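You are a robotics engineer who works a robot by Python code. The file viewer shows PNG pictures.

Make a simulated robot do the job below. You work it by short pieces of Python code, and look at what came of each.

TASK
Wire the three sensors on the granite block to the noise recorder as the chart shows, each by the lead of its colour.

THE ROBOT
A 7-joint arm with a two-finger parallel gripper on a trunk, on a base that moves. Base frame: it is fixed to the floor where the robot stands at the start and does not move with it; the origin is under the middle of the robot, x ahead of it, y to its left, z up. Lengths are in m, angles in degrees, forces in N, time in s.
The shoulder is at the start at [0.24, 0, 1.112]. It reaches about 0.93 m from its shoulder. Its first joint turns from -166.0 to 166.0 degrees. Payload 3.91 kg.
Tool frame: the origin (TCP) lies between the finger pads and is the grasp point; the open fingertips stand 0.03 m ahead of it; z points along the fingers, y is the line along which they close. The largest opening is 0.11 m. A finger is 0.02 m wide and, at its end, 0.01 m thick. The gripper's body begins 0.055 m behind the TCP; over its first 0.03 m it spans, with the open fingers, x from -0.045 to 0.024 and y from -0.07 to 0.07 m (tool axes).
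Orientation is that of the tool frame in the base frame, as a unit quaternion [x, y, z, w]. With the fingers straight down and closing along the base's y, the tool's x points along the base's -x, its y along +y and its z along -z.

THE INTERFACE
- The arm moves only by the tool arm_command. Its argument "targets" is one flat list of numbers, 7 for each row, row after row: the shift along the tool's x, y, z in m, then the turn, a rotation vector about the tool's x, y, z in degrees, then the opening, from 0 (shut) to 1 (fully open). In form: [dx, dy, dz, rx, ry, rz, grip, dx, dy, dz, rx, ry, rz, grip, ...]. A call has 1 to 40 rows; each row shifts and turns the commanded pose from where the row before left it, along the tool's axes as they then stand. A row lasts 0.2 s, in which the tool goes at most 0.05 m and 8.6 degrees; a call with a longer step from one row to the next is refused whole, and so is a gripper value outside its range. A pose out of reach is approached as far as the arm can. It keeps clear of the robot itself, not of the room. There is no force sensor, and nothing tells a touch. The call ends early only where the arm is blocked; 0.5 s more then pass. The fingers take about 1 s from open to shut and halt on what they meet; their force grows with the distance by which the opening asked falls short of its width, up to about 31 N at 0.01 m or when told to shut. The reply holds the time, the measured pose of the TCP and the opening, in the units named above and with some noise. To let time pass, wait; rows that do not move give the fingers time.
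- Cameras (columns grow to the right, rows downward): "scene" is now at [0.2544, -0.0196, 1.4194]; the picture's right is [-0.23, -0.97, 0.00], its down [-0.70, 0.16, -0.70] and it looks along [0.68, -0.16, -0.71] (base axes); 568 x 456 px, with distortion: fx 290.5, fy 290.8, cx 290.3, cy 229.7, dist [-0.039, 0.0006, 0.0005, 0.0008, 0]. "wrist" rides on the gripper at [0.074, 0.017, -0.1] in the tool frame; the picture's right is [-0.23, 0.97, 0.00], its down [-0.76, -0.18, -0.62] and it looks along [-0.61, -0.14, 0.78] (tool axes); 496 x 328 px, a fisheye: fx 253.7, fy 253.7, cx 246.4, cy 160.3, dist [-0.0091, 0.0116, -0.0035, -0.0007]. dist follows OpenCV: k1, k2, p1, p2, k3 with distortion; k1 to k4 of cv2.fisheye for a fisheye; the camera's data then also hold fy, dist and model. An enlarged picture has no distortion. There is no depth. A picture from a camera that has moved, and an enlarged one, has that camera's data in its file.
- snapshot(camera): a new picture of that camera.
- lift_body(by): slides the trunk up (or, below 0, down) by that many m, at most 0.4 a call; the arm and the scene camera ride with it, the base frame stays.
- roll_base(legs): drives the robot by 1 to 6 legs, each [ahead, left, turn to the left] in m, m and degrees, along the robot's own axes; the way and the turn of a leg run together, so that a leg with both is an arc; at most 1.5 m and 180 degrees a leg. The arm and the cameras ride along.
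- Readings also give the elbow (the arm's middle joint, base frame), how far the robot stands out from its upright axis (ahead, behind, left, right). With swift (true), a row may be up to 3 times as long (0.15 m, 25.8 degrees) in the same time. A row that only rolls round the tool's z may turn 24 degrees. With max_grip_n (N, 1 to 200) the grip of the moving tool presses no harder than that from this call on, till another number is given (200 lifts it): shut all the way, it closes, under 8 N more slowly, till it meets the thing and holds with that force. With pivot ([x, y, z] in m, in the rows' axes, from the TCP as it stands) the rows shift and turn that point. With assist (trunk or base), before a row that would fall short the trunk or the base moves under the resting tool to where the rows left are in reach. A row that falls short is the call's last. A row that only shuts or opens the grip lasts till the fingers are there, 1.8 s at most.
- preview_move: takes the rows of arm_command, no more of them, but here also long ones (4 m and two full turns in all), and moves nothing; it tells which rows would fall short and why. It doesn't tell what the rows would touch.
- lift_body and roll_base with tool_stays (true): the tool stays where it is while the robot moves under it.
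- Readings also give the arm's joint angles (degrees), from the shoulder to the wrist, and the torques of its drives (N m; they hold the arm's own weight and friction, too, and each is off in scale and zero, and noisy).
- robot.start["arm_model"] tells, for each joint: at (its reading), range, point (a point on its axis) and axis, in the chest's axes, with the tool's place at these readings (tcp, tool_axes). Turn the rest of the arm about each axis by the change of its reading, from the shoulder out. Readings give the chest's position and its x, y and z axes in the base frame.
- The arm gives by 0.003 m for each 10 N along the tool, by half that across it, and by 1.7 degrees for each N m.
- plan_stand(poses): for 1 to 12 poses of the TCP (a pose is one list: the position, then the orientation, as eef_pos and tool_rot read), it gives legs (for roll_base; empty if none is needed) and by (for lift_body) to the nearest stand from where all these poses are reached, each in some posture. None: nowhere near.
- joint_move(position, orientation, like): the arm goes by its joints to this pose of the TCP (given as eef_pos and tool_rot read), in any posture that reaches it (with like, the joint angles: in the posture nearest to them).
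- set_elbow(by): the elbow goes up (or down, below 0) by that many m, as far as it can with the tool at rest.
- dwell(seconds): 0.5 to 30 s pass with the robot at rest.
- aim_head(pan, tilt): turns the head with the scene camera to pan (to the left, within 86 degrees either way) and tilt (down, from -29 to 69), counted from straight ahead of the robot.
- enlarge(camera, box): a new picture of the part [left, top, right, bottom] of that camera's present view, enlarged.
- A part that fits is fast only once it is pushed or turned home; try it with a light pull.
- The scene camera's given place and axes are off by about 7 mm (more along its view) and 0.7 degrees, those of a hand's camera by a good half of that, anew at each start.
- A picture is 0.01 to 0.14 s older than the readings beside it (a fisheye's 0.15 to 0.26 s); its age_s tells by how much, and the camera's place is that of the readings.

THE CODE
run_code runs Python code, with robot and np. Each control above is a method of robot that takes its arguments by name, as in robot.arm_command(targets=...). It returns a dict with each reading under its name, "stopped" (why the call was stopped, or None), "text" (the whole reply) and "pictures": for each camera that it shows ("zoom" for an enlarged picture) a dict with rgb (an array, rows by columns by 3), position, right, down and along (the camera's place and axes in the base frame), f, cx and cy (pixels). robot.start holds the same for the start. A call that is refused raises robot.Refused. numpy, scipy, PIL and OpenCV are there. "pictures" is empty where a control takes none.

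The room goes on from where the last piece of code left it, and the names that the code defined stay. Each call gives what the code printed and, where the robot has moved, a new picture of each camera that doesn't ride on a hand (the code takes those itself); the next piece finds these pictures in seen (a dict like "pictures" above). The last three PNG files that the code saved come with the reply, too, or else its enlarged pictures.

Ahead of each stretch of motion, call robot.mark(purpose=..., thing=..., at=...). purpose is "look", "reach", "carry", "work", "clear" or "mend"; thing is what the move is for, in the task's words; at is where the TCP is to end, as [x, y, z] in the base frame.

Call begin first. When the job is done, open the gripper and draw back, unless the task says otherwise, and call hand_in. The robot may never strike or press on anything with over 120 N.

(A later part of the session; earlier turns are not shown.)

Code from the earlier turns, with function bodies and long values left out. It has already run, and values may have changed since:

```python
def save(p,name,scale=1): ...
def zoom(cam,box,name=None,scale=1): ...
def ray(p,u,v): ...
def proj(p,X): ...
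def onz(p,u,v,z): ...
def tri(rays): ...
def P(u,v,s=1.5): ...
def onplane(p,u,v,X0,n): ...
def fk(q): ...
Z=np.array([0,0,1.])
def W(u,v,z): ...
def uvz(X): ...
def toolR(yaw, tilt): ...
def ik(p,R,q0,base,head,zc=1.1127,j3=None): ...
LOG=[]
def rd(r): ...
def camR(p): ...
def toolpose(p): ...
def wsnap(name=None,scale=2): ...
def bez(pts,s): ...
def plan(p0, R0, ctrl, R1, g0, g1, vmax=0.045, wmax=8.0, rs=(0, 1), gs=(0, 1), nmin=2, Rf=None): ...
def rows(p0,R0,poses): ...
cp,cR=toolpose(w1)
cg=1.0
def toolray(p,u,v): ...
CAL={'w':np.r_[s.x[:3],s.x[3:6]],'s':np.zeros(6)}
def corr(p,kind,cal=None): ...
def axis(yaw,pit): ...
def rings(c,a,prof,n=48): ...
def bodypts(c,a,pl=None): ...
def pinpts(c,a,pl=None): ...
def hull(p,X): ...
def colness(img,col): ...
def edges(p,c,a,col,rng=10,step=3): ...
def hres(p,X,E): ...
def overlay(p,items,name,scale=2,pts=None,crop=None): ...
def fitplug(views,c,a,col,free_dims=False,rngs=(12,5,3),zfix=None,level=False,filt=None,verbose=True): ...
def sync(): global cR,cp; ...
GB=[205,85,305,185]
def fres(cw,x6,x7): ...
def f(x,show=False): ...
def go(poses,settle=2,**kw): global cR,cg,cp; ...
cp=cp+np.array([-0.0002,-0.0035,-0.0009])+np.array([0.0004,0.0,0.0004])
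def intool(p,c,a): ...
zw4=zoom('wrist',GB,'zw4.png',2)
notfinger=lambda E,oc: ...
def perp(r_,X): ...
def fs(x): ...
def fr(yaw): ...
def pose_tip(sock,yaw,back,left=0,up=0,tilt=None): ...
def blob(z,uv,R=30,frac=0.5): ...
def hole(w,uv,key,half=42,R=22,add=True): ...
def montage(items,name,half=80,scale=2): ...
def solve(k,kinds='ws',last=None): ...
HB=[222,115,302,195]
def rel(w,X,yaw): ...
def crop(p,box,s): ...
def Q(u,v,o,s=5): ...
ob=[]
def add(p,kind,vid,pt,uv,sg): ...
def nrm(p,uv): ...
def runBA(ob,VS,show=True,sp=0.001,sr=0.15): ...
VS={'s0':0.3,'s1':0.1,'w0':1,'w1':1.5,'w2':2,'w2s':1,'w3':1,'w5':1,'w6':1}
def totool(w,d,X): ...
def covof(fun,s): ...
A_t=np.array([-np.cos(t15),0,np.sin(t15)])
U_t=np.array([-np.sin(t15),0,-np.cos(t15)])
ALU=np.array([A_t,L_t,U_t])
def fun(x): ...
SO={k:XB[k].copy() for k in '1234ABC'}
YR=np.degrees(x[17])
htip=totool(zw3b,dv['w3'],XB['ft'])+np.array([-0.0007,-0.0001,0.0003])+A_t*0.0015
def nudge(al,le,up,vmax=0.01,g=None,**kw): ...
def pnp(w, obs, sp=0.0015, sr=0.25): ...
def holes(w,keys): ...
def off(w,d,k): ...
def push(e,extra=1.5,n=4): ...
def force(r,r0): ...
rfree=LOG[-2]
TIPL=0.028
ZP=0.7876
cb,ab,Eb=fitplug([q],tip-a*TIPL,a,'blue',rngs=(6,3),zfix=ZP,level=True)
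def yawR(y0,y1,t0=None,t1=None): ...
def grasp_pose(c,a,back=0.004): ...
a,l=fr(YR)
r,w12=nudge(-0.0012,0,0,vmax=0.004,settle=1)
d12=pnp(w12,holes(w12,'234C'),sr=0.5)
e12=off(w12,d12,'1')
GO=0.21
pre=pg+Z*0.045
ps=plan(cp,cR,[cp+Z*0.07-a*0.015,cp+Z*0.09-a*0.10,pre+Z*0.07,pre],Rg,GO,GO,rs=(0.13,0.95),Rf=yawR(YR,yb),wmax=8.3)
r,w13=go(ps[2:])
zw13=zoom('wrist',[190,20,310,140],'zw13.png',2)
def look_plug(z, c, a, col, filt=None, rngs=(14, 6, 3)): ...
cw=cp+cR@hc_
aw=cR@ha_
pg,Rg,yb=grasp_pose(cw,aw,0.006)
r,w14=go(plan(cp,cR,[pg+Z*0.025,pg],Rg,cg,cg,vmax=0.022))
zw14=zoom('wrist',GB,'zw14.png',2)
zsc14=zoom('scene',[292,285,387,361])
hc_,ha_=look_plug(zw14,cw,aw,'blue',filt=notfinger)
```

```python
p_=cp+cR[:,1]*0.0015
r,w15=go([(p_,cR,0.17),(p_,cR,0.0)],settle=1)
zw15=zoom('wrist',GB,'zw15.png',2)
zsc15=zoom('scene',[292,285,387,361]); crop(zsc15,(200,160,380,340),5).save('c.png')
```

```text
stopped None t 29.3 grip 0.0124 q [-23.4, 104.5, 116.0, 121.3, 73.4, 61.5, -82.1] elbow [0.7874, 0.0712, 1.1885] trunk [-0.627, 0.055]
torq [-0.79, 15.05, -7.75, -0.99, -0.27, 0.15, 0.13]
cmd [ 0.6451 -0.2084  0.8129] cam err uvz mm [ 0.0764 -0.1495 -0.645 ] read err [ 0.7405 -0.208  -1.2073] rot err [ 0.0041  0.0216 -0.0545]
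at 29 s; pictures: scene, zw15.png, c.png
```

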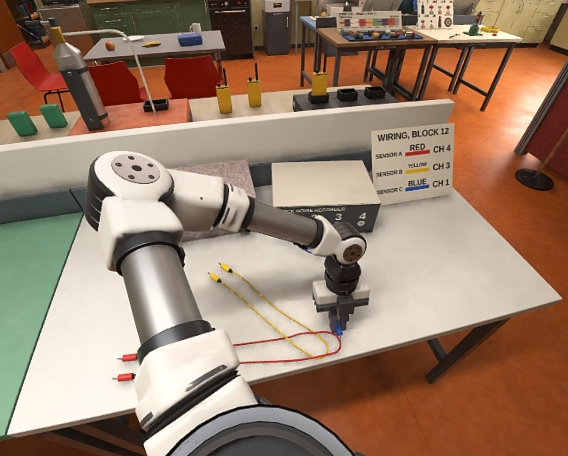

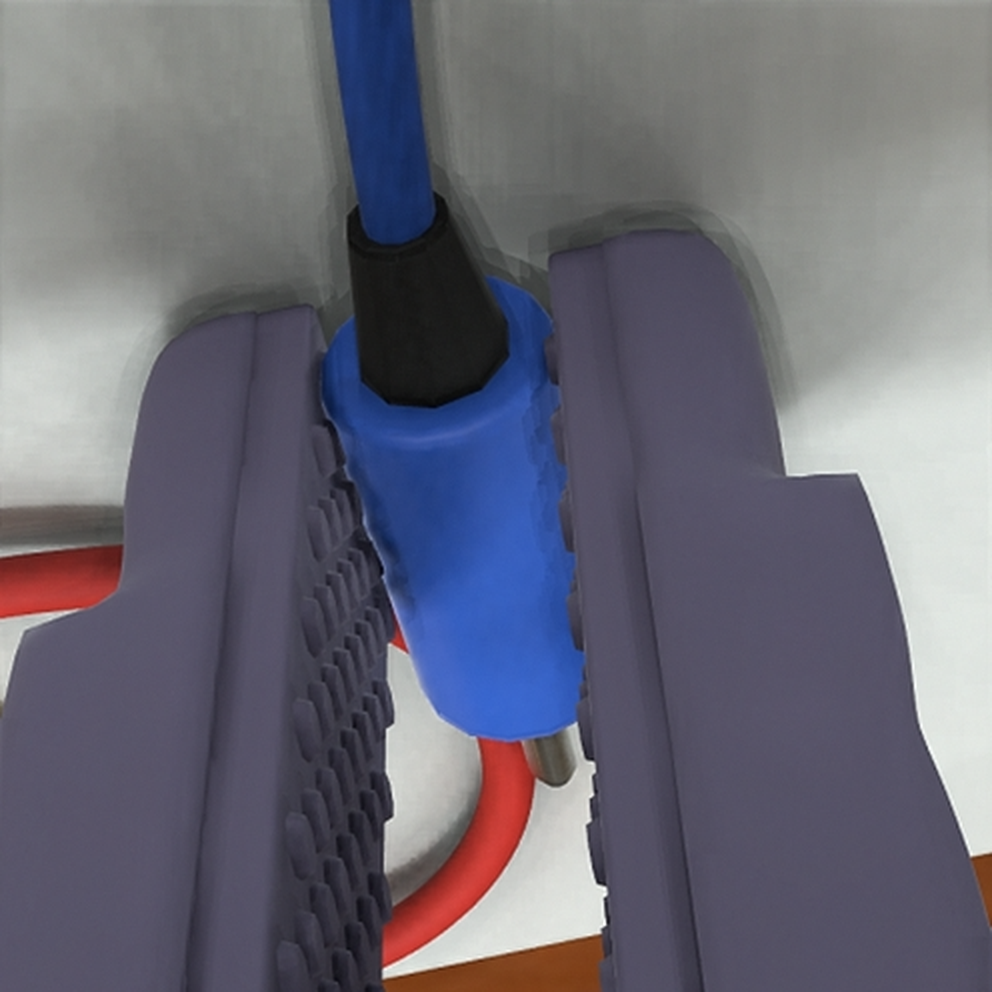

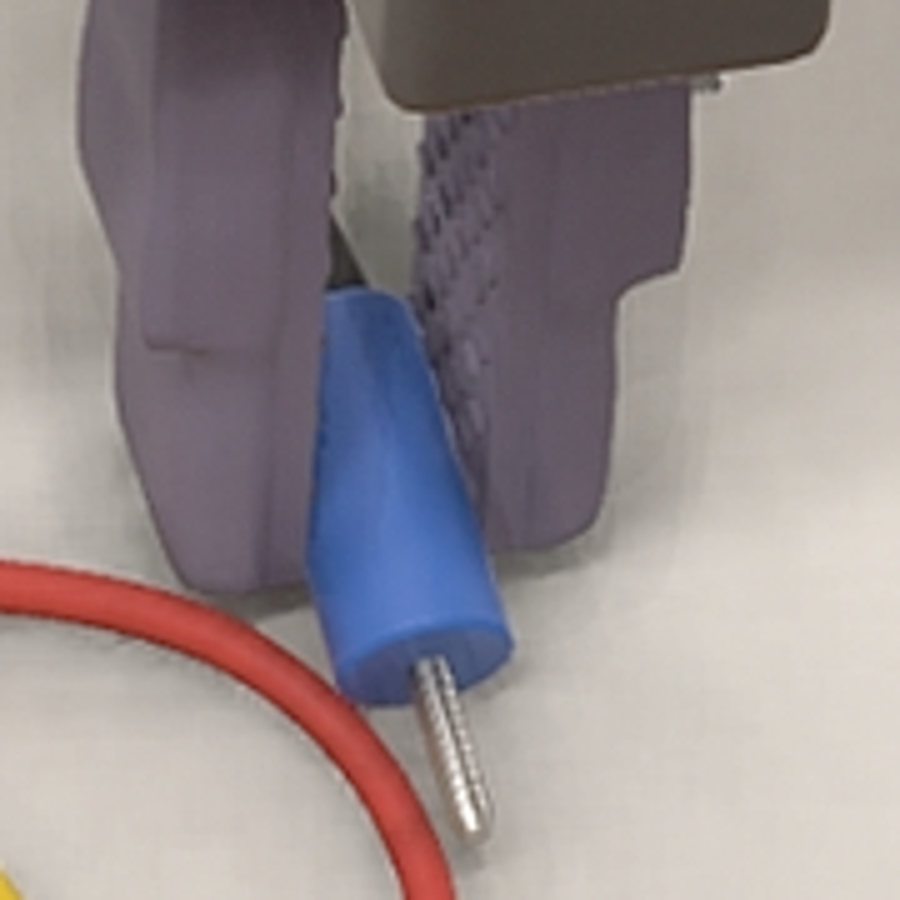

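```python
FX,FY=0.00956,0.00055
def tip_in_tool(zw,uvw,zs_,uvs,corners,g):
    tp,tR=toolpose(zw); o,d=ray(corr(zw,'w'),*uvw); rw=(tR.T@(o-tp),tR.T@d)
    sh=[]
    for sx,sy,uv in corners:
        o,d=ray(corr(zs_,'s'),*uv); o=tR.T@(o-tp); d=tR.T@d; sh.append(perp((o,d),np.array([sx*FX,sy*(g/2+FY),0.03])))
    o,d=ray(corr(zs_,'s'),*uvs); X,e=tri([rw,(tR.T@(o-tp)+np.mean(sh,0),tR.T@d)]); print('shifts',np.array(sh)*1000,'tip sphere',X,'miss',np.array(e)*1000,'height',U_t@X); return X
X14=tip_in_tool(zw14,P(582,758,2),zsc14,Q(459,774,(180,130),4),[(-1,-1,Q(258,601,(180,130),4)),(-1,1,Q(502,561,(180,130),4))],0.0231)
print('first plug height',U_t@(htip-A_t*0.0015))
def tip_on_level(zw,uv,h):
    tp,tR=toolpose(zw); o,d=ray(corr(zw,'w'),*uv); o=tR.T@(o-tp); d=tR.T@d; return o+d*(h-U_t@o)/(U_t@d)
print(tip_on_level(zw4,P(550,757,2),U_t@(htip-A_t*0.0015)),htip-A_t*0.0015)
print(tip_on_level(zw15,P(554,766,2),U_t@X14))
bdir=SO['A']-SO['C']; YB=np.degrees(np.arctan2(bdir[1],bdir[0]))-90; print(YB)
```

```text
shifts [[-1.107   0.3352  0.7896]
 [-1.276   0.1572  0.9647]] tip sphere [-0.0299  0.0019  0.0333] miss [0.1525 0.1525] height -0.0243889815684288
first plug height -0.024907051579747052
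[-0.0298 -0.0002  0.0338] [-0.0301 -0.0001  0.0339]
[-0.0303 -0.      0.0334]
-18.331503543538375
at 29 s; pictures: none, as the robot has not moved
```

```python
YB=-18.4
htip=tip_on_level(zw15,P(554,766,2),U_t@X14-0.0003)+A_t*0.0015
BIAS=W(0.0007,0.0003,0.0017)   # the arm ends about this much short of my copy of the command at the sockets
def clear_check(ps):
    out=[]
    G=np.array([[x,y,z] for x in(-0.045,0.024) for y in(-0.07,0,0.07) for z in(-0.055,-0.085)]+[[0.095,y,z] for y in(-0.01,0.04) for z in(-0.08,-0.12)]+[[x,y,0.03] for x in(-0.01,0.01) for y in(-0.02,0.02)])
    ar,lr=fr(YR); ab_,lb=fr(YB)
    for p,R,g in ps:
        X=p+G@R.T
        d1=np.maximum.reduce([(SO['1']-X)@ar,X[:,2]-0.899,(X-SO['1'])@lr-0.045,(SO['4']-X)@lr-0.045])
        d2=np.maximum.reduce([(SO['C']-X)@ab_+0.025,X[:,2]-0.909,(X-SO['A'])@lb-0.05,(SO['C']-X)@lb-0.05])
        out.append(int(1000*min(d1.min(),d2.min())))
    print('clearance mm',out)
p1,R1=pose_tip(SO['C'],YB,0.006,0.001,0.0); p1=p1+BIAS
a,l=fr(YB)
ps=plan(cp,cR,[cp+Z*0.07,p1-a*0.16-l*0.09+Z*0.04,p1-a*0.06,p1],R1,0,0,vmax=0.035,wmax=8.3,rs=(0.08,0.88),Rf=yawR(yb%360,YB))
print(len(ps),robot.preview_move(targets=rows(cp,cR,ps))['text']); clear_check(ps)
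robot.mark(purpose='carry',thing='blue lead, second plug to sensor C',at=[float(x) for x in pose_tip(SO['C'],YB,-0.014)[0]])
r,w16=go(ps); save(w16,'w16.png',2); rfree=r
zw16=zoom('wrist',HB,'zw16.png',2); zg16=zoom('wrist',GB,'zg16.png',2)
```

```text
25 every row is in reach
clearance mm [161, 159, 155, 151, 148, 147, 147, 148, 145, 135, 126, 119, 113, 99, 86, 73, 62, 53, 46, 40, 35, 32, 31, 21, 21]
stopped None t 34.8 grip 0.0124 q [-42.7, 103.1, 110.9, 98.5, 93.2, 58.7, 121.6] elbow [0.771, 0.1862, 1.1803] trunk [-0.627, 0.055]
torq [-1.04, 19.12, -9.21, -2.39, 0.57, -0.24, 0.09]
cmd [ 0.9679 -0.1325  0.8557] cam err uvz mm [ 0.7835 -1.4611 -0.9481] read err [ 1.1403 -1.5688 -2.4387] rot err [-0.4164 -0.4075  0.2439]
at 35 s; pictures: scene, w16.png, zw16.png, zg16.png
```

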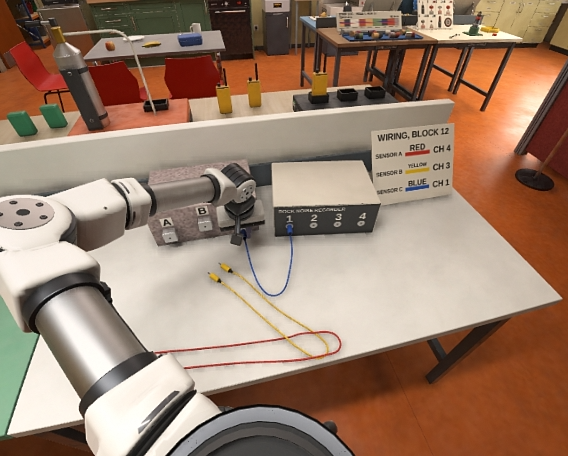

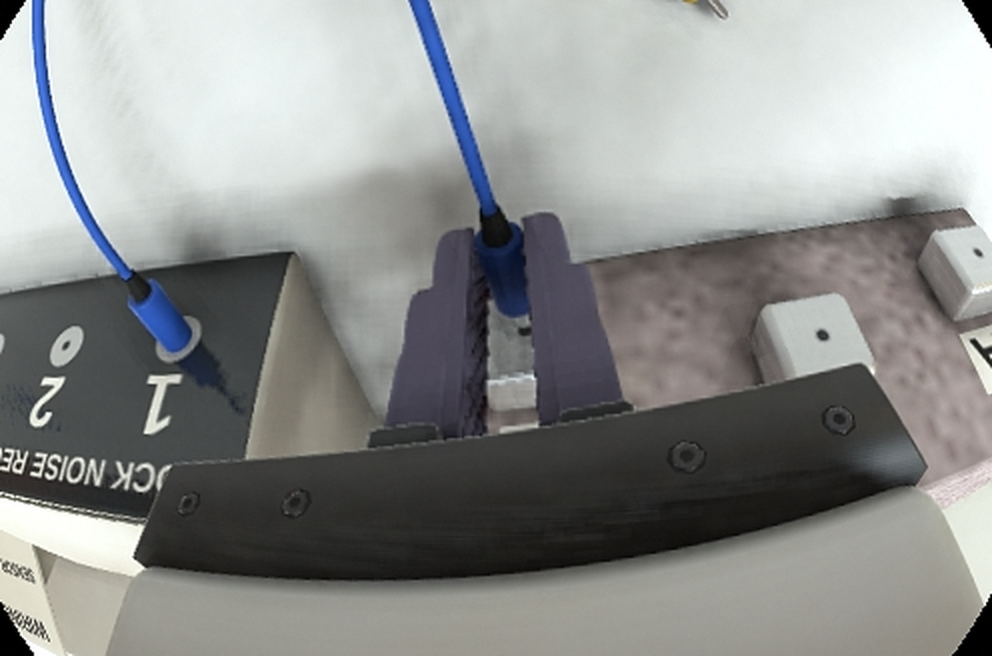

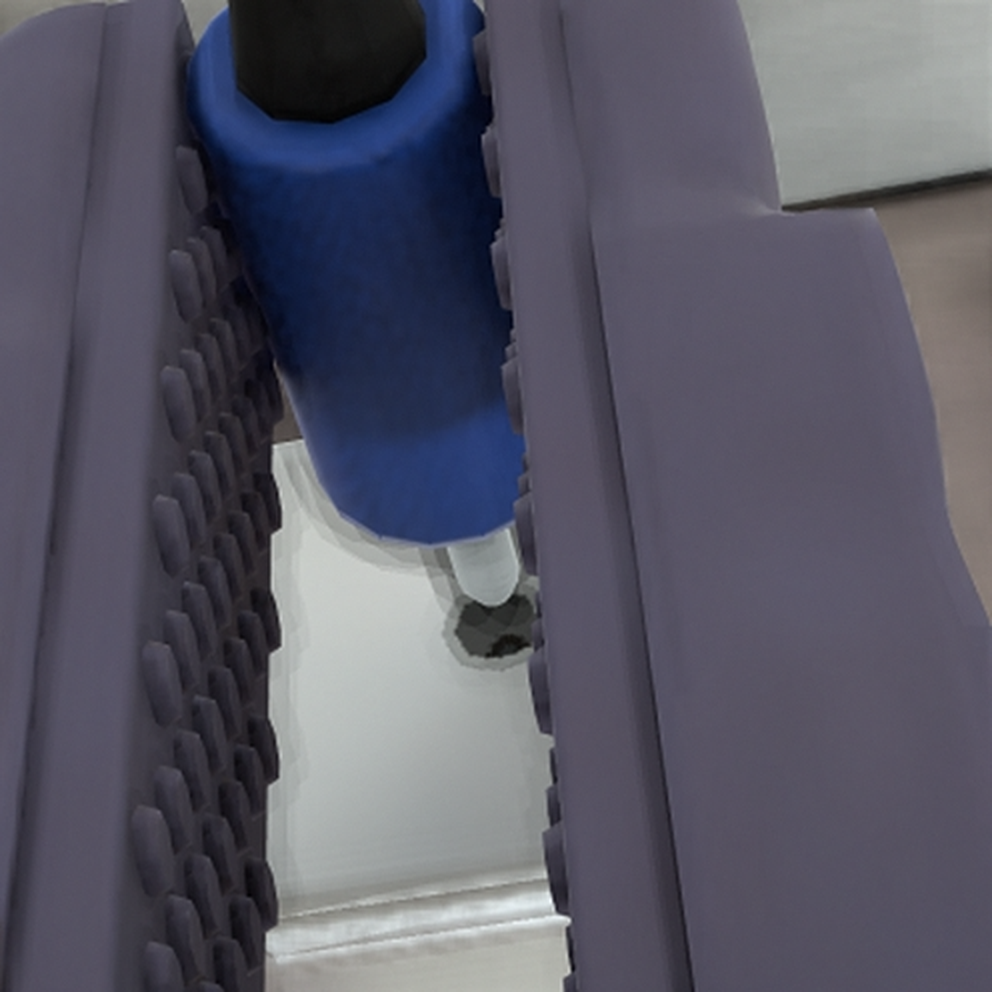

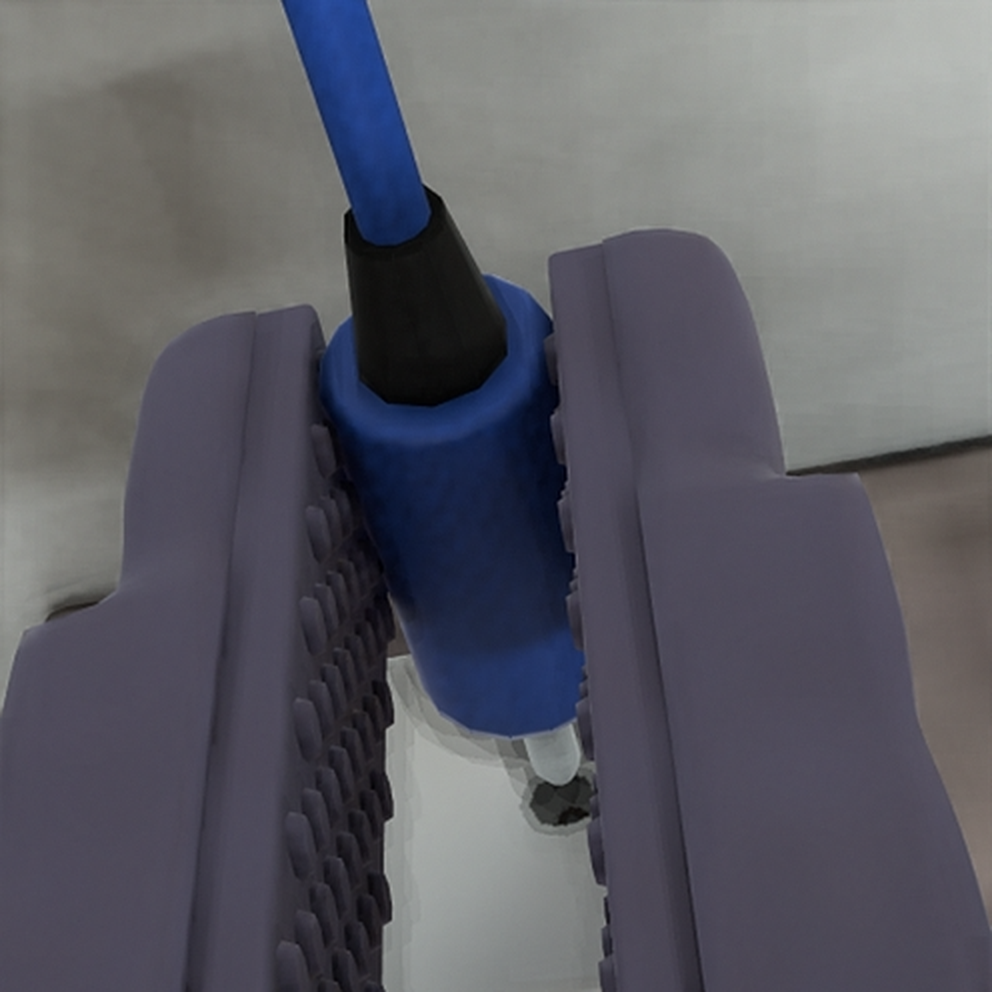

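```python
it=[hole(w16,uv,k,add=False,half=h) for k,uv,h in [('B',(411,167.3),42),('A',(488.5,126),30),('2',(33,172.5),32)]]
zl=zoom('wrist',[105,90,185,170],'zl.png',2)
montage(it,'m.png',half=70)
for (z,c),k in zip(it,'BA2'): add(z,'w','w16',k,c,0.6)
add(zw16,'w','w16','C',P(496,622,2),0.7)
zq=zoom('scene',[145,180,240,256],'zq.png',2)
for k in 'AB':
    g=proj(corr(zq,'s'),[SO[k]])[0]; c,ax=blob(zq,g,7); print(k,g,c,ax); add(zq,'s','s1',k,c,0.4)
zq2=zoom('scene',[280,180,375,256])
for k in '234':
    g=proj(corr(zq2,'s'),[SO[k]])[0]; c,ax=blob(zq2,g,6); print(k,g,c,ax); add(zq2,'s','s1',k,c,0.4)
```

```text
B guess [209. 243.] found [210.6 244.9] axes [11.5 17.9] f 890.9
A guess [346. 260.] found [351.7 261.5] axes [11.3 26.6] f 1083.5
2 guess [291. 239.] found [290.  240.6] axes [ 6.8 14.4] f 812.6
A [151.6693 345.8548] [151.9231 345.8642] [3.4699 5.5012]
B [361.1374 278.1324] [361.5247 278.3105] [3.5251 5.2824]
2 [199.5589 269.9289] [199.7218 269.758 ] [3.4054 5.1006]
3 [341.712  264.0593] [341.7214 263.775 ] [3.3654 5.1154]
4 [482.7625 258.2352] [482.4903 257.9106] [3.3481 5.1834]
at 35 s; pictures: zl.png, m.png, zq.png
```

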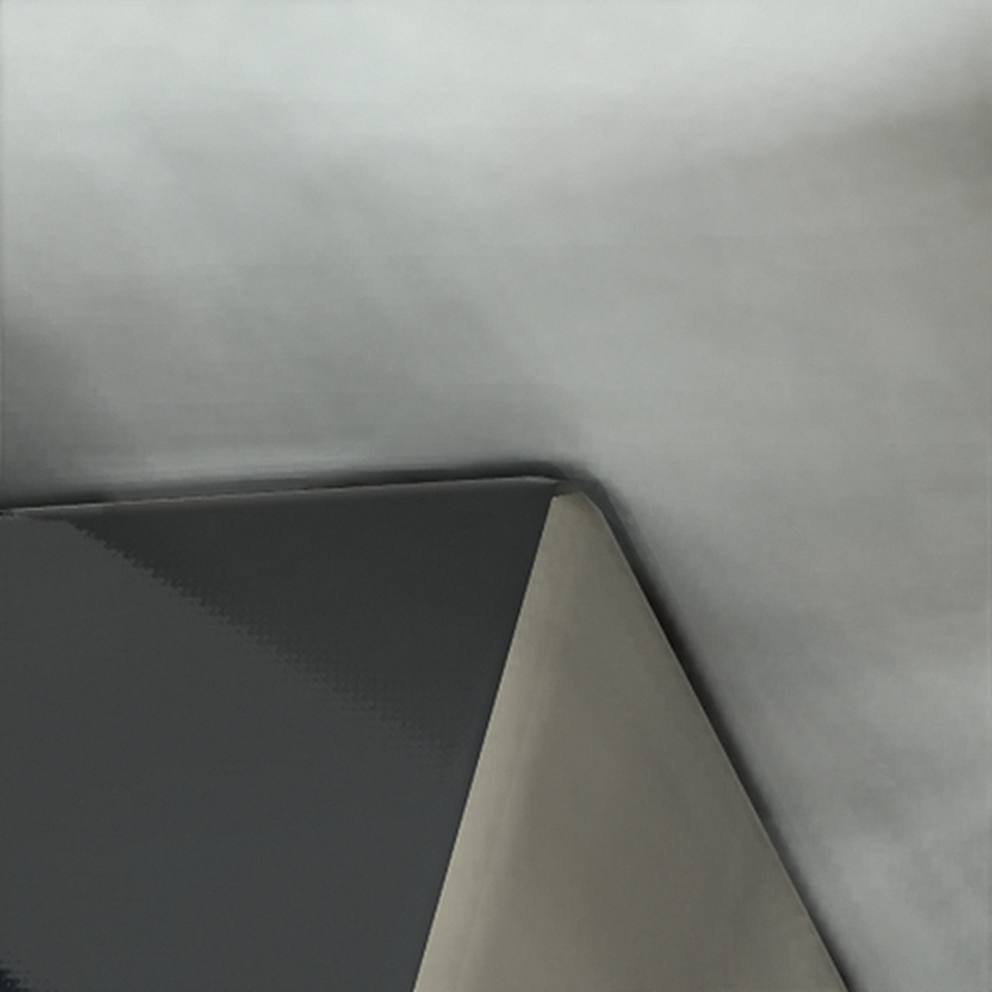

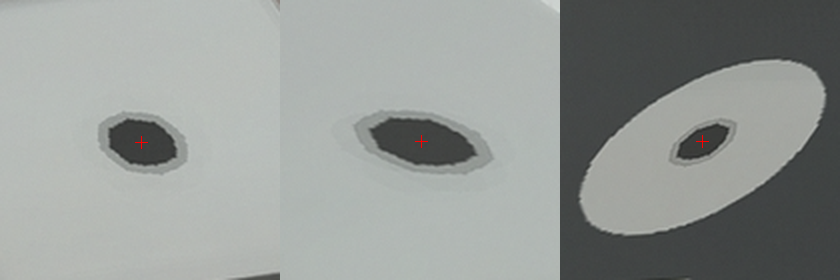

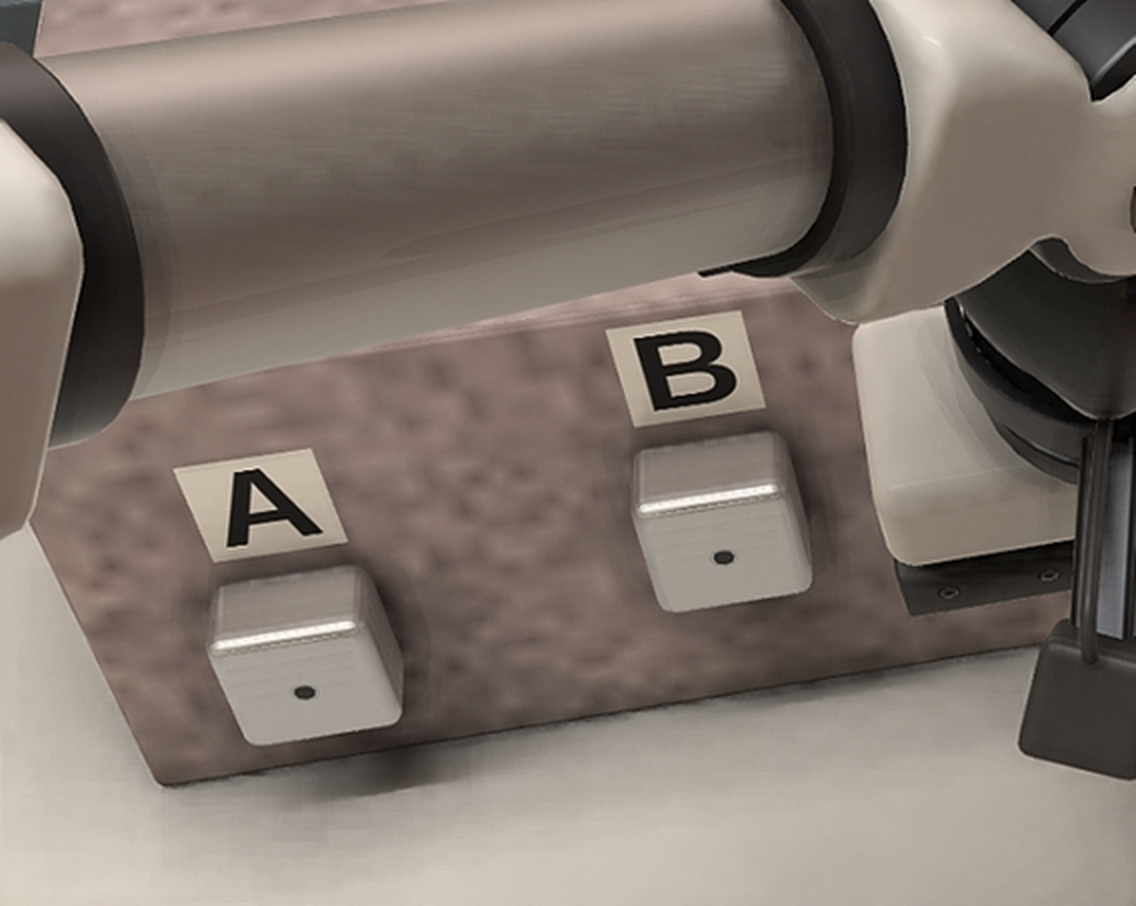

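```python
add(zl,'w','w16','LB',P(556,480,2),3)
VS['w16']=1
x,dv,XB,sB,unp=runBA(ob,VS)
CAL['w']=x[:6].copy(); CAL['s']=x[6:12].copy(); SO={k:XB[k].copy() for k in '1234ABC'}; YR=np.degrees(x[17])
bdir=SO['A']-SO['C']; print('block yaw',np.degrees(np.arctan2(bdir[1],bdir[0]))-90,[uvz(SO[k]) for k in 'ABC'])
X14=tip_in_tool(zw14,P(582,758,2),zsc14,Q(459,774,(180,130),4),[(-1,-1,Q(258,601,(180,130),4)),(-1,1,Q(502,561,(180,130),4))],0.0231)
htip=tip_on_level(zg16,P(555,764,2),U_t@X14-0.0003)+A_t*0.0015
e=off(w16,dv['w16'],'C')
def fun(x):
    dv,X=unp(x); return ALU@(totool(w16,dv['w16'],X['C']))*1000
print(covof(fun,sB))
```

```text
finger w2s 0.3
  finger w2s 0.4
  finger w2s 0.3
  finger w3 0.4
  finger w3 0.3
  finger w3 0.4
cost 27.18785071815804 w [-0.3777 -3.9403  3.4074] [-0.0069  0.0328 -0.2707] s [-0.7196 -0.0972  3.2116] [-0.1436  0.3813 -0.0859] [0.5471 9.5615]
rec yaw -28.689354865767392 pitch 0.0700569591562324
s0 [ 0.18  0.   -0.03] [ 0.01 -0.05 -0.  ]
s1 [-0.02  0.01  0.  ] [-0.    0.01  0.  ]
w0 [-0.12 -0.03 -0.  ] [-0.02  0.02  0.01]
w1 [-0.25  0.11  0.07] [-0.    0.05  0.02]
w2 [-0.12 -1.41  2.27] [ 0.05 -0.04 -0.23]
w2s [ 0.07 -0.34  0.33] [ 0.   -0.    0.01]
w3 [-0.13  0.49 -0.52] [0.01 0.   0.02]
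w5 [ 1.26  0.01 -0.31] [-0.07  0.01  0.43]
w6 [-0.84 -0.8  -0.1 ] [-0.01 -0.02 -0.15]
w16 [-0.13  0.29  0.12] [ 0.03  0.   -0.04]
A [1.0732 0.0415 0.831 ]
B [ 1.0407 -0.0531  0.8528]
C [ 1.01   -0.1482  0.8293]
Cbl [ 1.0378 -0.1416  0.8525]
Ctl [ 1.0371 -0.1417  0.8825]
LB [ 0.9653 -0.2291  0.7823]
RB [ 0.8245 -0.4909  0.7799]
RT [ 0.8233 -0.4876  0.8967]
br [ 1.0178 -0.2026  0.7809]
fb [ 0.6894 -0.473   0.7877]
ft [ 0.6973 -0.4231  0.7875]
n4 [ 0.8398 -0.4561  0.8654]
nb [ 0.6482 -0.4668  0.7877]
nt [ 0.6535 -0.4165  0.7875]
1 [ 0.9434 -0.2655  0.8245]
2 [ 0.9097 -0.327   0.8245]
3 [ 0.8761 -0.3885  0.8245]
4 [ 0.8425 -0.4499  0.8245]
block yaw -18.416295248675326 [array([1.0019, 0.3868, 0.831 ]), array([1.0018, 0.2869, 0.8528]), array([1.0036, 0.187 , 0.8293])]
shifts [[-1.1734  0.4347  0.8142]
 [-1.3444  0.2521  0.988 ]] tip sphere [-0.0299  0.0018  0.0333] miss [0.1575 0.1575] height -0.02439120064481659
hole - tip (ahead,left,up) mm [ 4.5061 -0.3385 -1.3171]
(array([ 44.1008,  -0.3031, -26.0083]), array([0.747 , 0.1231, 0.5745]))
at 35 s; pictures: none, as the robot has not moved
```

```python
def start_in(e,depth=4.5):
    A=cR@ALU.T; p=cp+A@np.array([0.0,e[1],e[2]])/1000; e0=max(e[0],0)
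    return go([(p+A[:,0]*max(e0-2,0)/1000,cR,0.0),(p+A[:,0]*e0/1000,cR,0.0),(p+A[:,0]*(e0+depth)/1000,cR,0.0)])
robot.mark(purpose='work',thing='blue plug into sensor C',at=[float(v) for v in cp+cR@A_t*0.0185])
r,w17=start_in([4.3,-0.3,-1.1]); force(r,rfree)
zw17=zoom('wrist',HB,'zw17.png',2)
def holes(w,keys):
    out=[]
    for k in keys:
        uv=proj(corr(w,'w'),[SO[k]])[0]
        if not(6<uv[0]<490 and 6<uv[1]<322): continue
        z,c=hole(w,uv,k,add=False,R=24,half=42 if 45<uv[0]<450 else 32); out.append((z,c,SO[k],0.6))
    return out
d=pnp(w17,holes(w17,'AB2'),sr=0.4); e=off(w17,d,'C')
```

```text
stopped None t 35.9 grip 0.0124 q [-41.9, 102.6, 110.8, 96.5, 92.3, 59.1, 123.4] elbow [0.7761, 0.1845, 1.1761] trunk [-0.627, 0.055]
torq [-0.61, 18.52, -9.02, -4.49, 1.05, -0.68, 0.17]
cmd [ 0.9762 -0.1356  0.8546] cam err uvz mm [ 0.4417 -0.9831 -0.1365] read err [-2.0647 -1.3318 -1.0387] rot err [-0.221   0.0055 -0.191 ]
push force (ahead,left,up) N [ 5.7  0.  -3.4]
B guess [210. 247.] found [202.3 249.7] axes [11.3 18.3] f 868.4
2 guess [271. 242.] found [278.4 242.7] axes [ 7.1 15.8] f 856.8
pnp [-0.86  0.81  0.61] [-0.02  0.05 -0.01] res [0.1 0.1]
hole - tip (ahead,left,up) mm [-2.8428 -0.4613 -1.1075]
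at 36 s; pictures: scene, zw17.png
```

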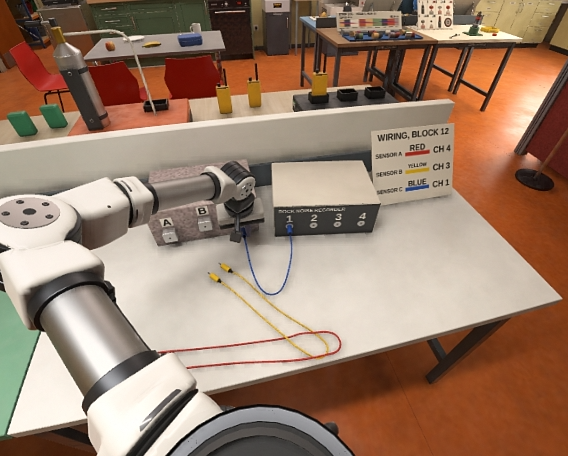

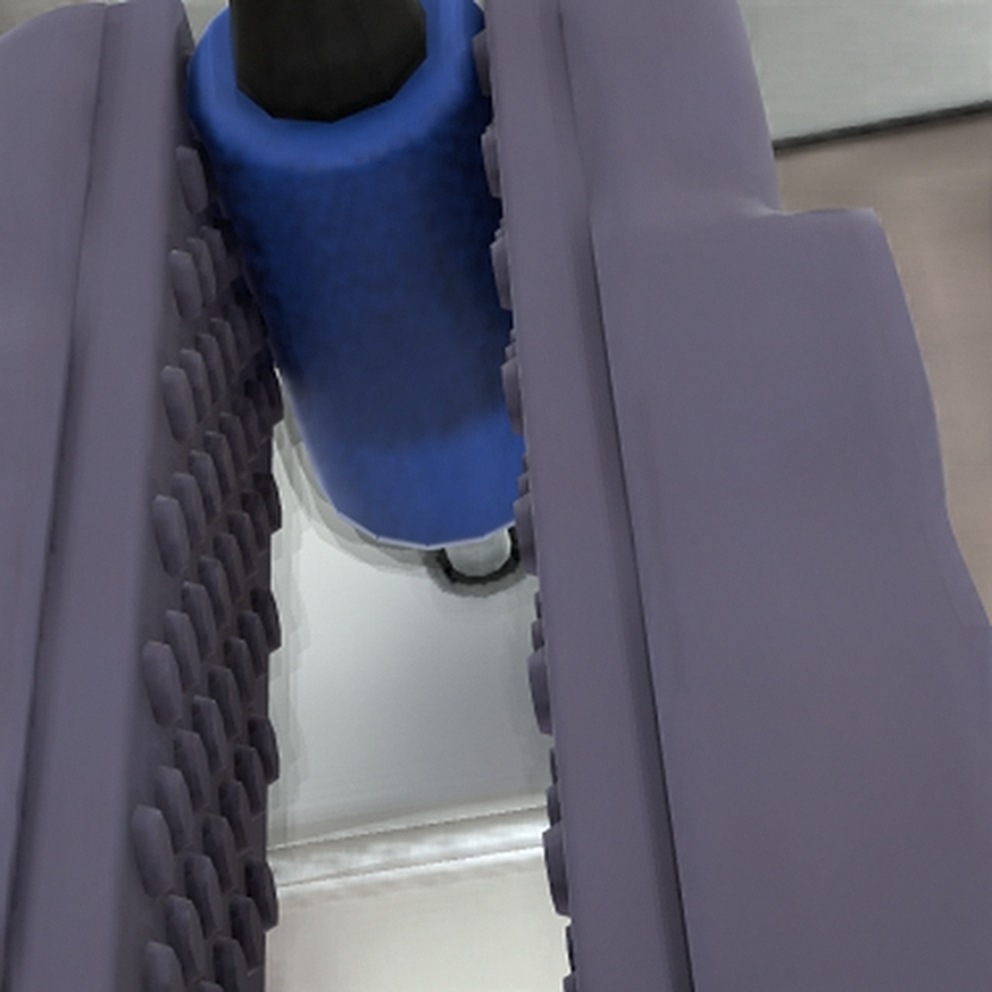

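```python
r,w18=nudge(0.0155,0,0,vmax=0.005); force(r,rfree)
zw18=zoom('wrist',HB,'zw18.png',2)
d=pnp(w18,holes(w18,'AB2'),sr=0.4); e=off(w18,d,'C')
zy=zoom('scene',[180,240,300,336],'zy.png',2)
```

```text
stopped None t 37.4 grip 0.0124 q [-40.6, 101.9, 110.6, 93.4, 90.8, 60.1, 125.8] elbow [0.7769, 0.1758, 1.1731] trunk [-0.627, 0.055]
torq [-0.59, 21.29, -11.23, -9.07, 3.77, -3.13, 0.11]
cmd [ 0.9909 -0.1405  0.8546] cam err uvz mm [-5.3148 -1.5245  0.9791] read err [-7.9053 -3.128   0.3613] rot err [ 0.1111  0.6097 -0.1844]
push force (ahead,left,up) N [22.7 -1.3 -5.1]
B guess [205. 255.] found [198.1 259.5] axes [11.2 18.7] f 830.1
2 guess [234. 247.] found [235.8 249.9] axes [ 7.7 18.6] f 945.1
pnp [-0.56  0.71  0.11] [0.04 0.06 0.05] res [0. 0.]
hole - tip (ahead,left,up) mm [-12.5534  -0.3029  -1.3175]
at 37 s; pictures: scene, zw18.png, zy.png
```

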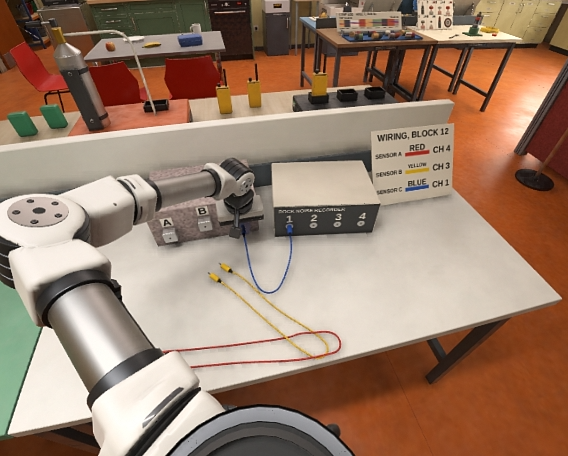

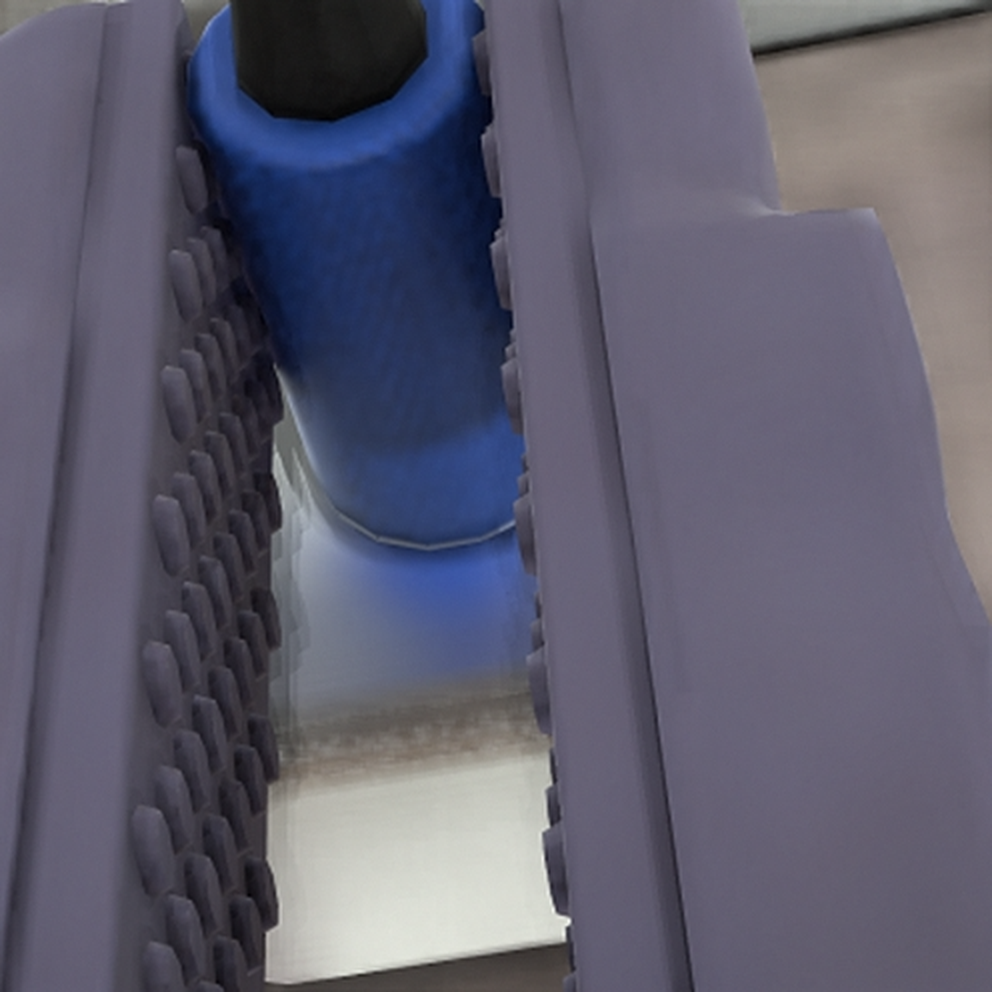

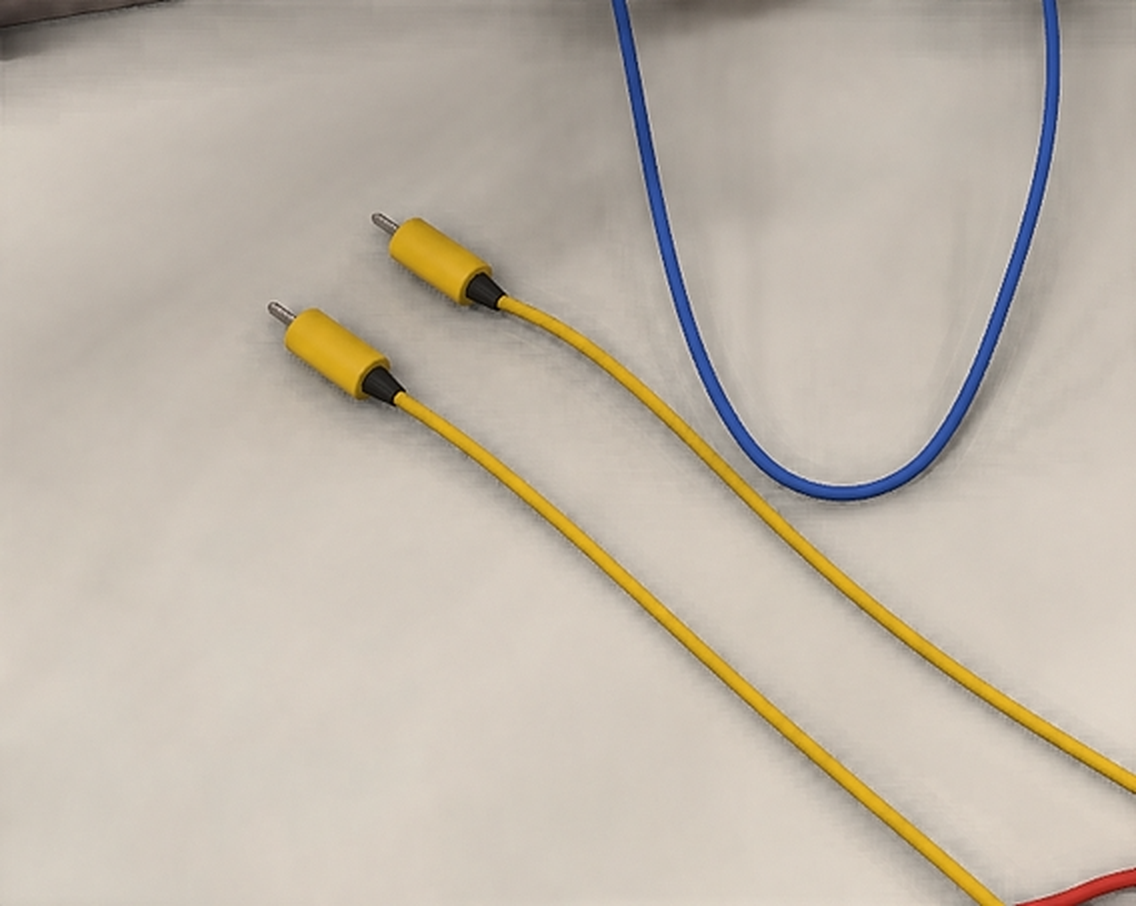

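```python
r,w19=nudge(-0.0080,0,0,vmax=0.005,settle=1); force(r,rfree)
d=pnp(w19,holes(w19,'AB2'),sr=0.4); e=off(w19,d,'C')
def scene_plug(z,tip,boot,col,s=2):
    q=corr(z,'s'); tip=onz(q,*P(*tip,s),ZP); boot=onz(q,*P(*boot,s),ZP); a=(tip-boot)/np.linalg.norm(tip-boot); print('len',np.linalg.norm(tip-boot).round(4),'yaw',np.degrees(np.arctan2(a[1],a[0])).round(1))
    c,a,E=fitplug([q],tip-a*TIPL,a,col,rngs=(6,3),zfix=ZP,level=True); print('uvz',uvz(c)); return c,a
cyR,ayR=scene_plug(zy,(373,215),(503,302),'yellow'); cyL,ayL=scene_plug(zy,(269,304),(401,398),'yellow')
q=corr(seen['scene'],'s')
def plen(pts,q):
    X=np.array([onz(q,*p,0.783) for p in pts]); print(np.array([uvz(x)[:2] for x in X]).round(3).tolist()); return np.linalg.norm(np.diff(X,axis=0),axis=1).sum()
print('yellow',plen([(232,272),(243,279),(262,298),(285,316),(305,327),(320,337),(328,348),(325,354),(318,357),(310,354),(290,341),(270,324),(245,301),(222,282)],q))
print('red',plen([(139,355),(200,349),(255,343),(287,338),(305,333),(325,331),(336,335),(341,344),(337,351),(315,357),(260,362),(200,367),(137,374)],q))
```

```text
stopped None t 38.1 grip 0.0124 q [-41.1, 102.1, 110.7, 94.4, 91.7, 59.3, 124.9] elbow [0.7744, 0.1807, 1.1782] trunk [-0.627, 0.055]
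torq [-1.21, 19.06, -8.17, -3.23, 0.85, -0.16, 0.1]
cmd [ 0.9833 -0.138   0.8546] cam err uvz mm [ 1.7012 -0.6182 -0.3257] read err [-0.2866 -2.8715 -0.0387] rot err [-0.3835 -0.176  -0.3313]
push force (ahead,left,up) N [ 2.1  0.9 -2.3]
B guess [206. 253.] found [201.6 248.9] axes [11.3 18.8] f 835.9
2 guess [235. 245.] found [235.8 241. ] axes [ 7.8 18.5] f 941.4
pnp [0.05 0.21 0.69] [-0.03 -0.08  0.02] res [0. 0.]
hole - tip (ahead,left,up) mm [-12.9995  -0.5927  -1.3689]
len 0.0523 yaw 21.4
c [ 0.9319 -0.0563  0.7876] yaw,pitch [20.85  0.  ] r,L [ 6.75 28.  ] n [42] med 0.17
uvz [0.8998 0.2486 0.7876]
len 0.053 yaw 21.2
c [ 0.9174 -0.019   0.7876] yaw,pitch [20.93  0.  ] r,L [ 6.75 28.  ] n [42] med 0.17
uvz [0.8741 0.2792 0.7876]
[[0.885, 0.234], [0.856, 0.208], [0.789, 0.169], [0.728, 0.124], [0.691, 0.085], [0.66, 0.058], [0.632, 0.049], [0.621, 0.059], [0.618, 0.076], [0.628, 0.091], [0.666, 0.126], [0.716, 0.162], [0.79, 0.211], [0.859, 0.262]]
yellow 0.6554319961675952
[[0.709, 0.454], [0.693, 0.323], [0.68, 0.203], [0.675, 0.131], [0.677, 0.089], [0.671, 0.043], [0.656, 0.022], [0.633, 0.018], [0.621, 0.032], [0.619, 0.082], [0.636, 0.199], [0.654, 0.324], [0.668, 0.454]]
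red 0.9058753104557464
at 38 s; pictures: scene, 158_zoom.png, 159_zoom.png
```

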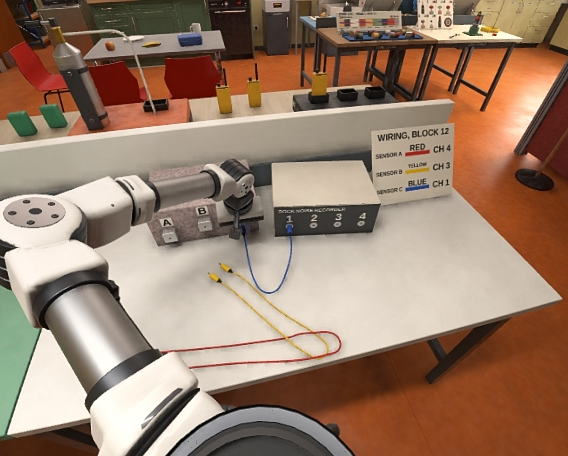

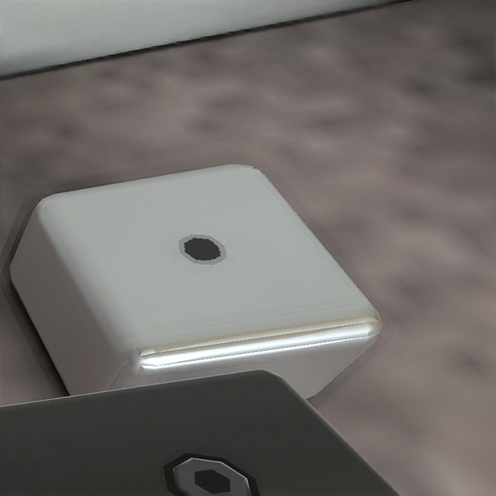

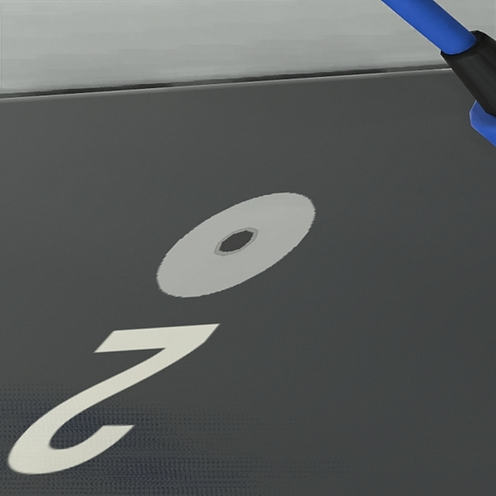

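```python
r,w20=nudge(-0.0018,0,0,vmax=0.005,settle=1); force(r,rfree)
d=pnp(w20,holes(w20,'AB2'),sr=0.4); e=off(w20,d,'C'); assert e[0]<-12.2
GO=0.23
def leave_and_reach(pg,Rg,y0,y1,ctrl,thing0,thing1,rs=(0.15,0.95),up=0.045,k=2,check_only=False):
    pre=pg+Z*up
    ps=plan(cp,cR,ctrl+[pre],Rg,GO,GO,rs=rs,Rf=yawR(y0,y1),wmax=8.3,vmax=0.04)
    print(len(ps),robot.preview_move(targets=rows(cp,cR,ps))['text']); clear_check(ps); print('z',[round(p[2],3) for p,_,_ in ps])
    if check_only: return
    robot.mark(purpose='clear',thing=thing0,at=[float(v) for v in cp+Z*0.03])
    go([(cp,cR,GO)],settle=0)
    robot.mark(purpose='reach',thing=thing1,at=[float(v) for v in pg])
    return go(ps)
pg,Rg,yy=grasp_pose(cyR,ayR,0.005); a,l=fr(YB)
r,w21=leave_and_reach(pg,Rg,YB,yy,[cp+Z*0.05-a*0.01,pg+Z*0.10],'blue plug in sensor C','yellow lead, first plug')
save(w21,'w21.png',2)
zw21=zoom('wrist',[190,20,310,140]); hc_,ha_=look_plug(zw21,cyR,ayR,'yellow')
```

```text
stopped None t 38.8 grip 0.0124 q [-41.3, 102.2, 110.7, 94.7, 92.1, 59.0, 124.5] elbow [0.7771, 0.1779, 1.1778] trunk [-0.627, 0.055]
torq [-1.37, 18.65, -7.76, -1.29, -0.45, 1.12, 0.11]
cmd [ 0.9816 -0.1374  0.8546] cam err uvz mm [ 2.5959 -1.0853 -0.7595] read err [ 4.0703 -2.2974 -1.0387] rot err [-0.4544 -0.3781 -0.3108]
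push force (ahead,left,up) N [-7.   2.2  1.1]
B guess [206. 252.] found [199.7 245. ] axes [11.4 18.9] f 835.2
2 guess [239. 245.] found [235.  238.5] axes [ 7.8 18.1] f 932.3
pnp [0.36 0.18 0.87] [-0.02 -0.16  0.06] res [0. 0.]
hole - tip (ahead,left,up) mm [-12.6177  -0.3535  -1.3483]
8 every row is in reach
clearance mm [30, 38, 48, 53, 62, 68, 69, 70]
z [np.float64(0.868), np.float64(0.883), np.float64(0.893), np.float64(0.896), np.float64(0.892), np.float64(0.88), np.float64(0.868), np.float64(0.858)]
stopped None t 39.8 grip 0.0253 q [-41.2, 102.1, 110.8, 94.7, 91.8, 59.4, 124.8] elbow [0.777, 0.1766, 1.1738] trunk [-0.627, 0.055]
torq [-0.32, 19.35, -9.22, -3.07, 0.34, -0.06, 0.15]
cmd [ 0.9816 -0.1374  0.8546] cam err uvz mm [ 0.9625 -0.3555 -0.3476] read err [-0.459  -1.4171 -1.7387] rot err [-0.1936  0.0642 -0.3308]
stopped None t 42.0 grip 0.0253 q [-49.0, 109.0, 113.4, 110.4, 95.3, 64.3, 78.0] elbow [0.7475, 0.2178, 1.2159] trunk [-0.627, 0.055]
torq [-0.95, 16.53, -8.36, -3.07, 0.54, 0.05, 0.18]
cmd [ 0.9208 -0.0605  0.8579] cam err uvz mm [ 1.5431  1.5002 -1.6666] read err [-0.1657  0.0486 -0.7073] rot err [-0.0295 -0.1313 -0.2192]
c [ 0.932  -0.055   0.7861] yaw,pitch [20.86  0.  ] r,L [ 6.75 28.  ] n [123] med 0.47
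in tool [0.0084 0.0011 0.0704] [-0.9654  0.004   0.2607]
at 42 s; pictures: scene, w21.png, o.png
```

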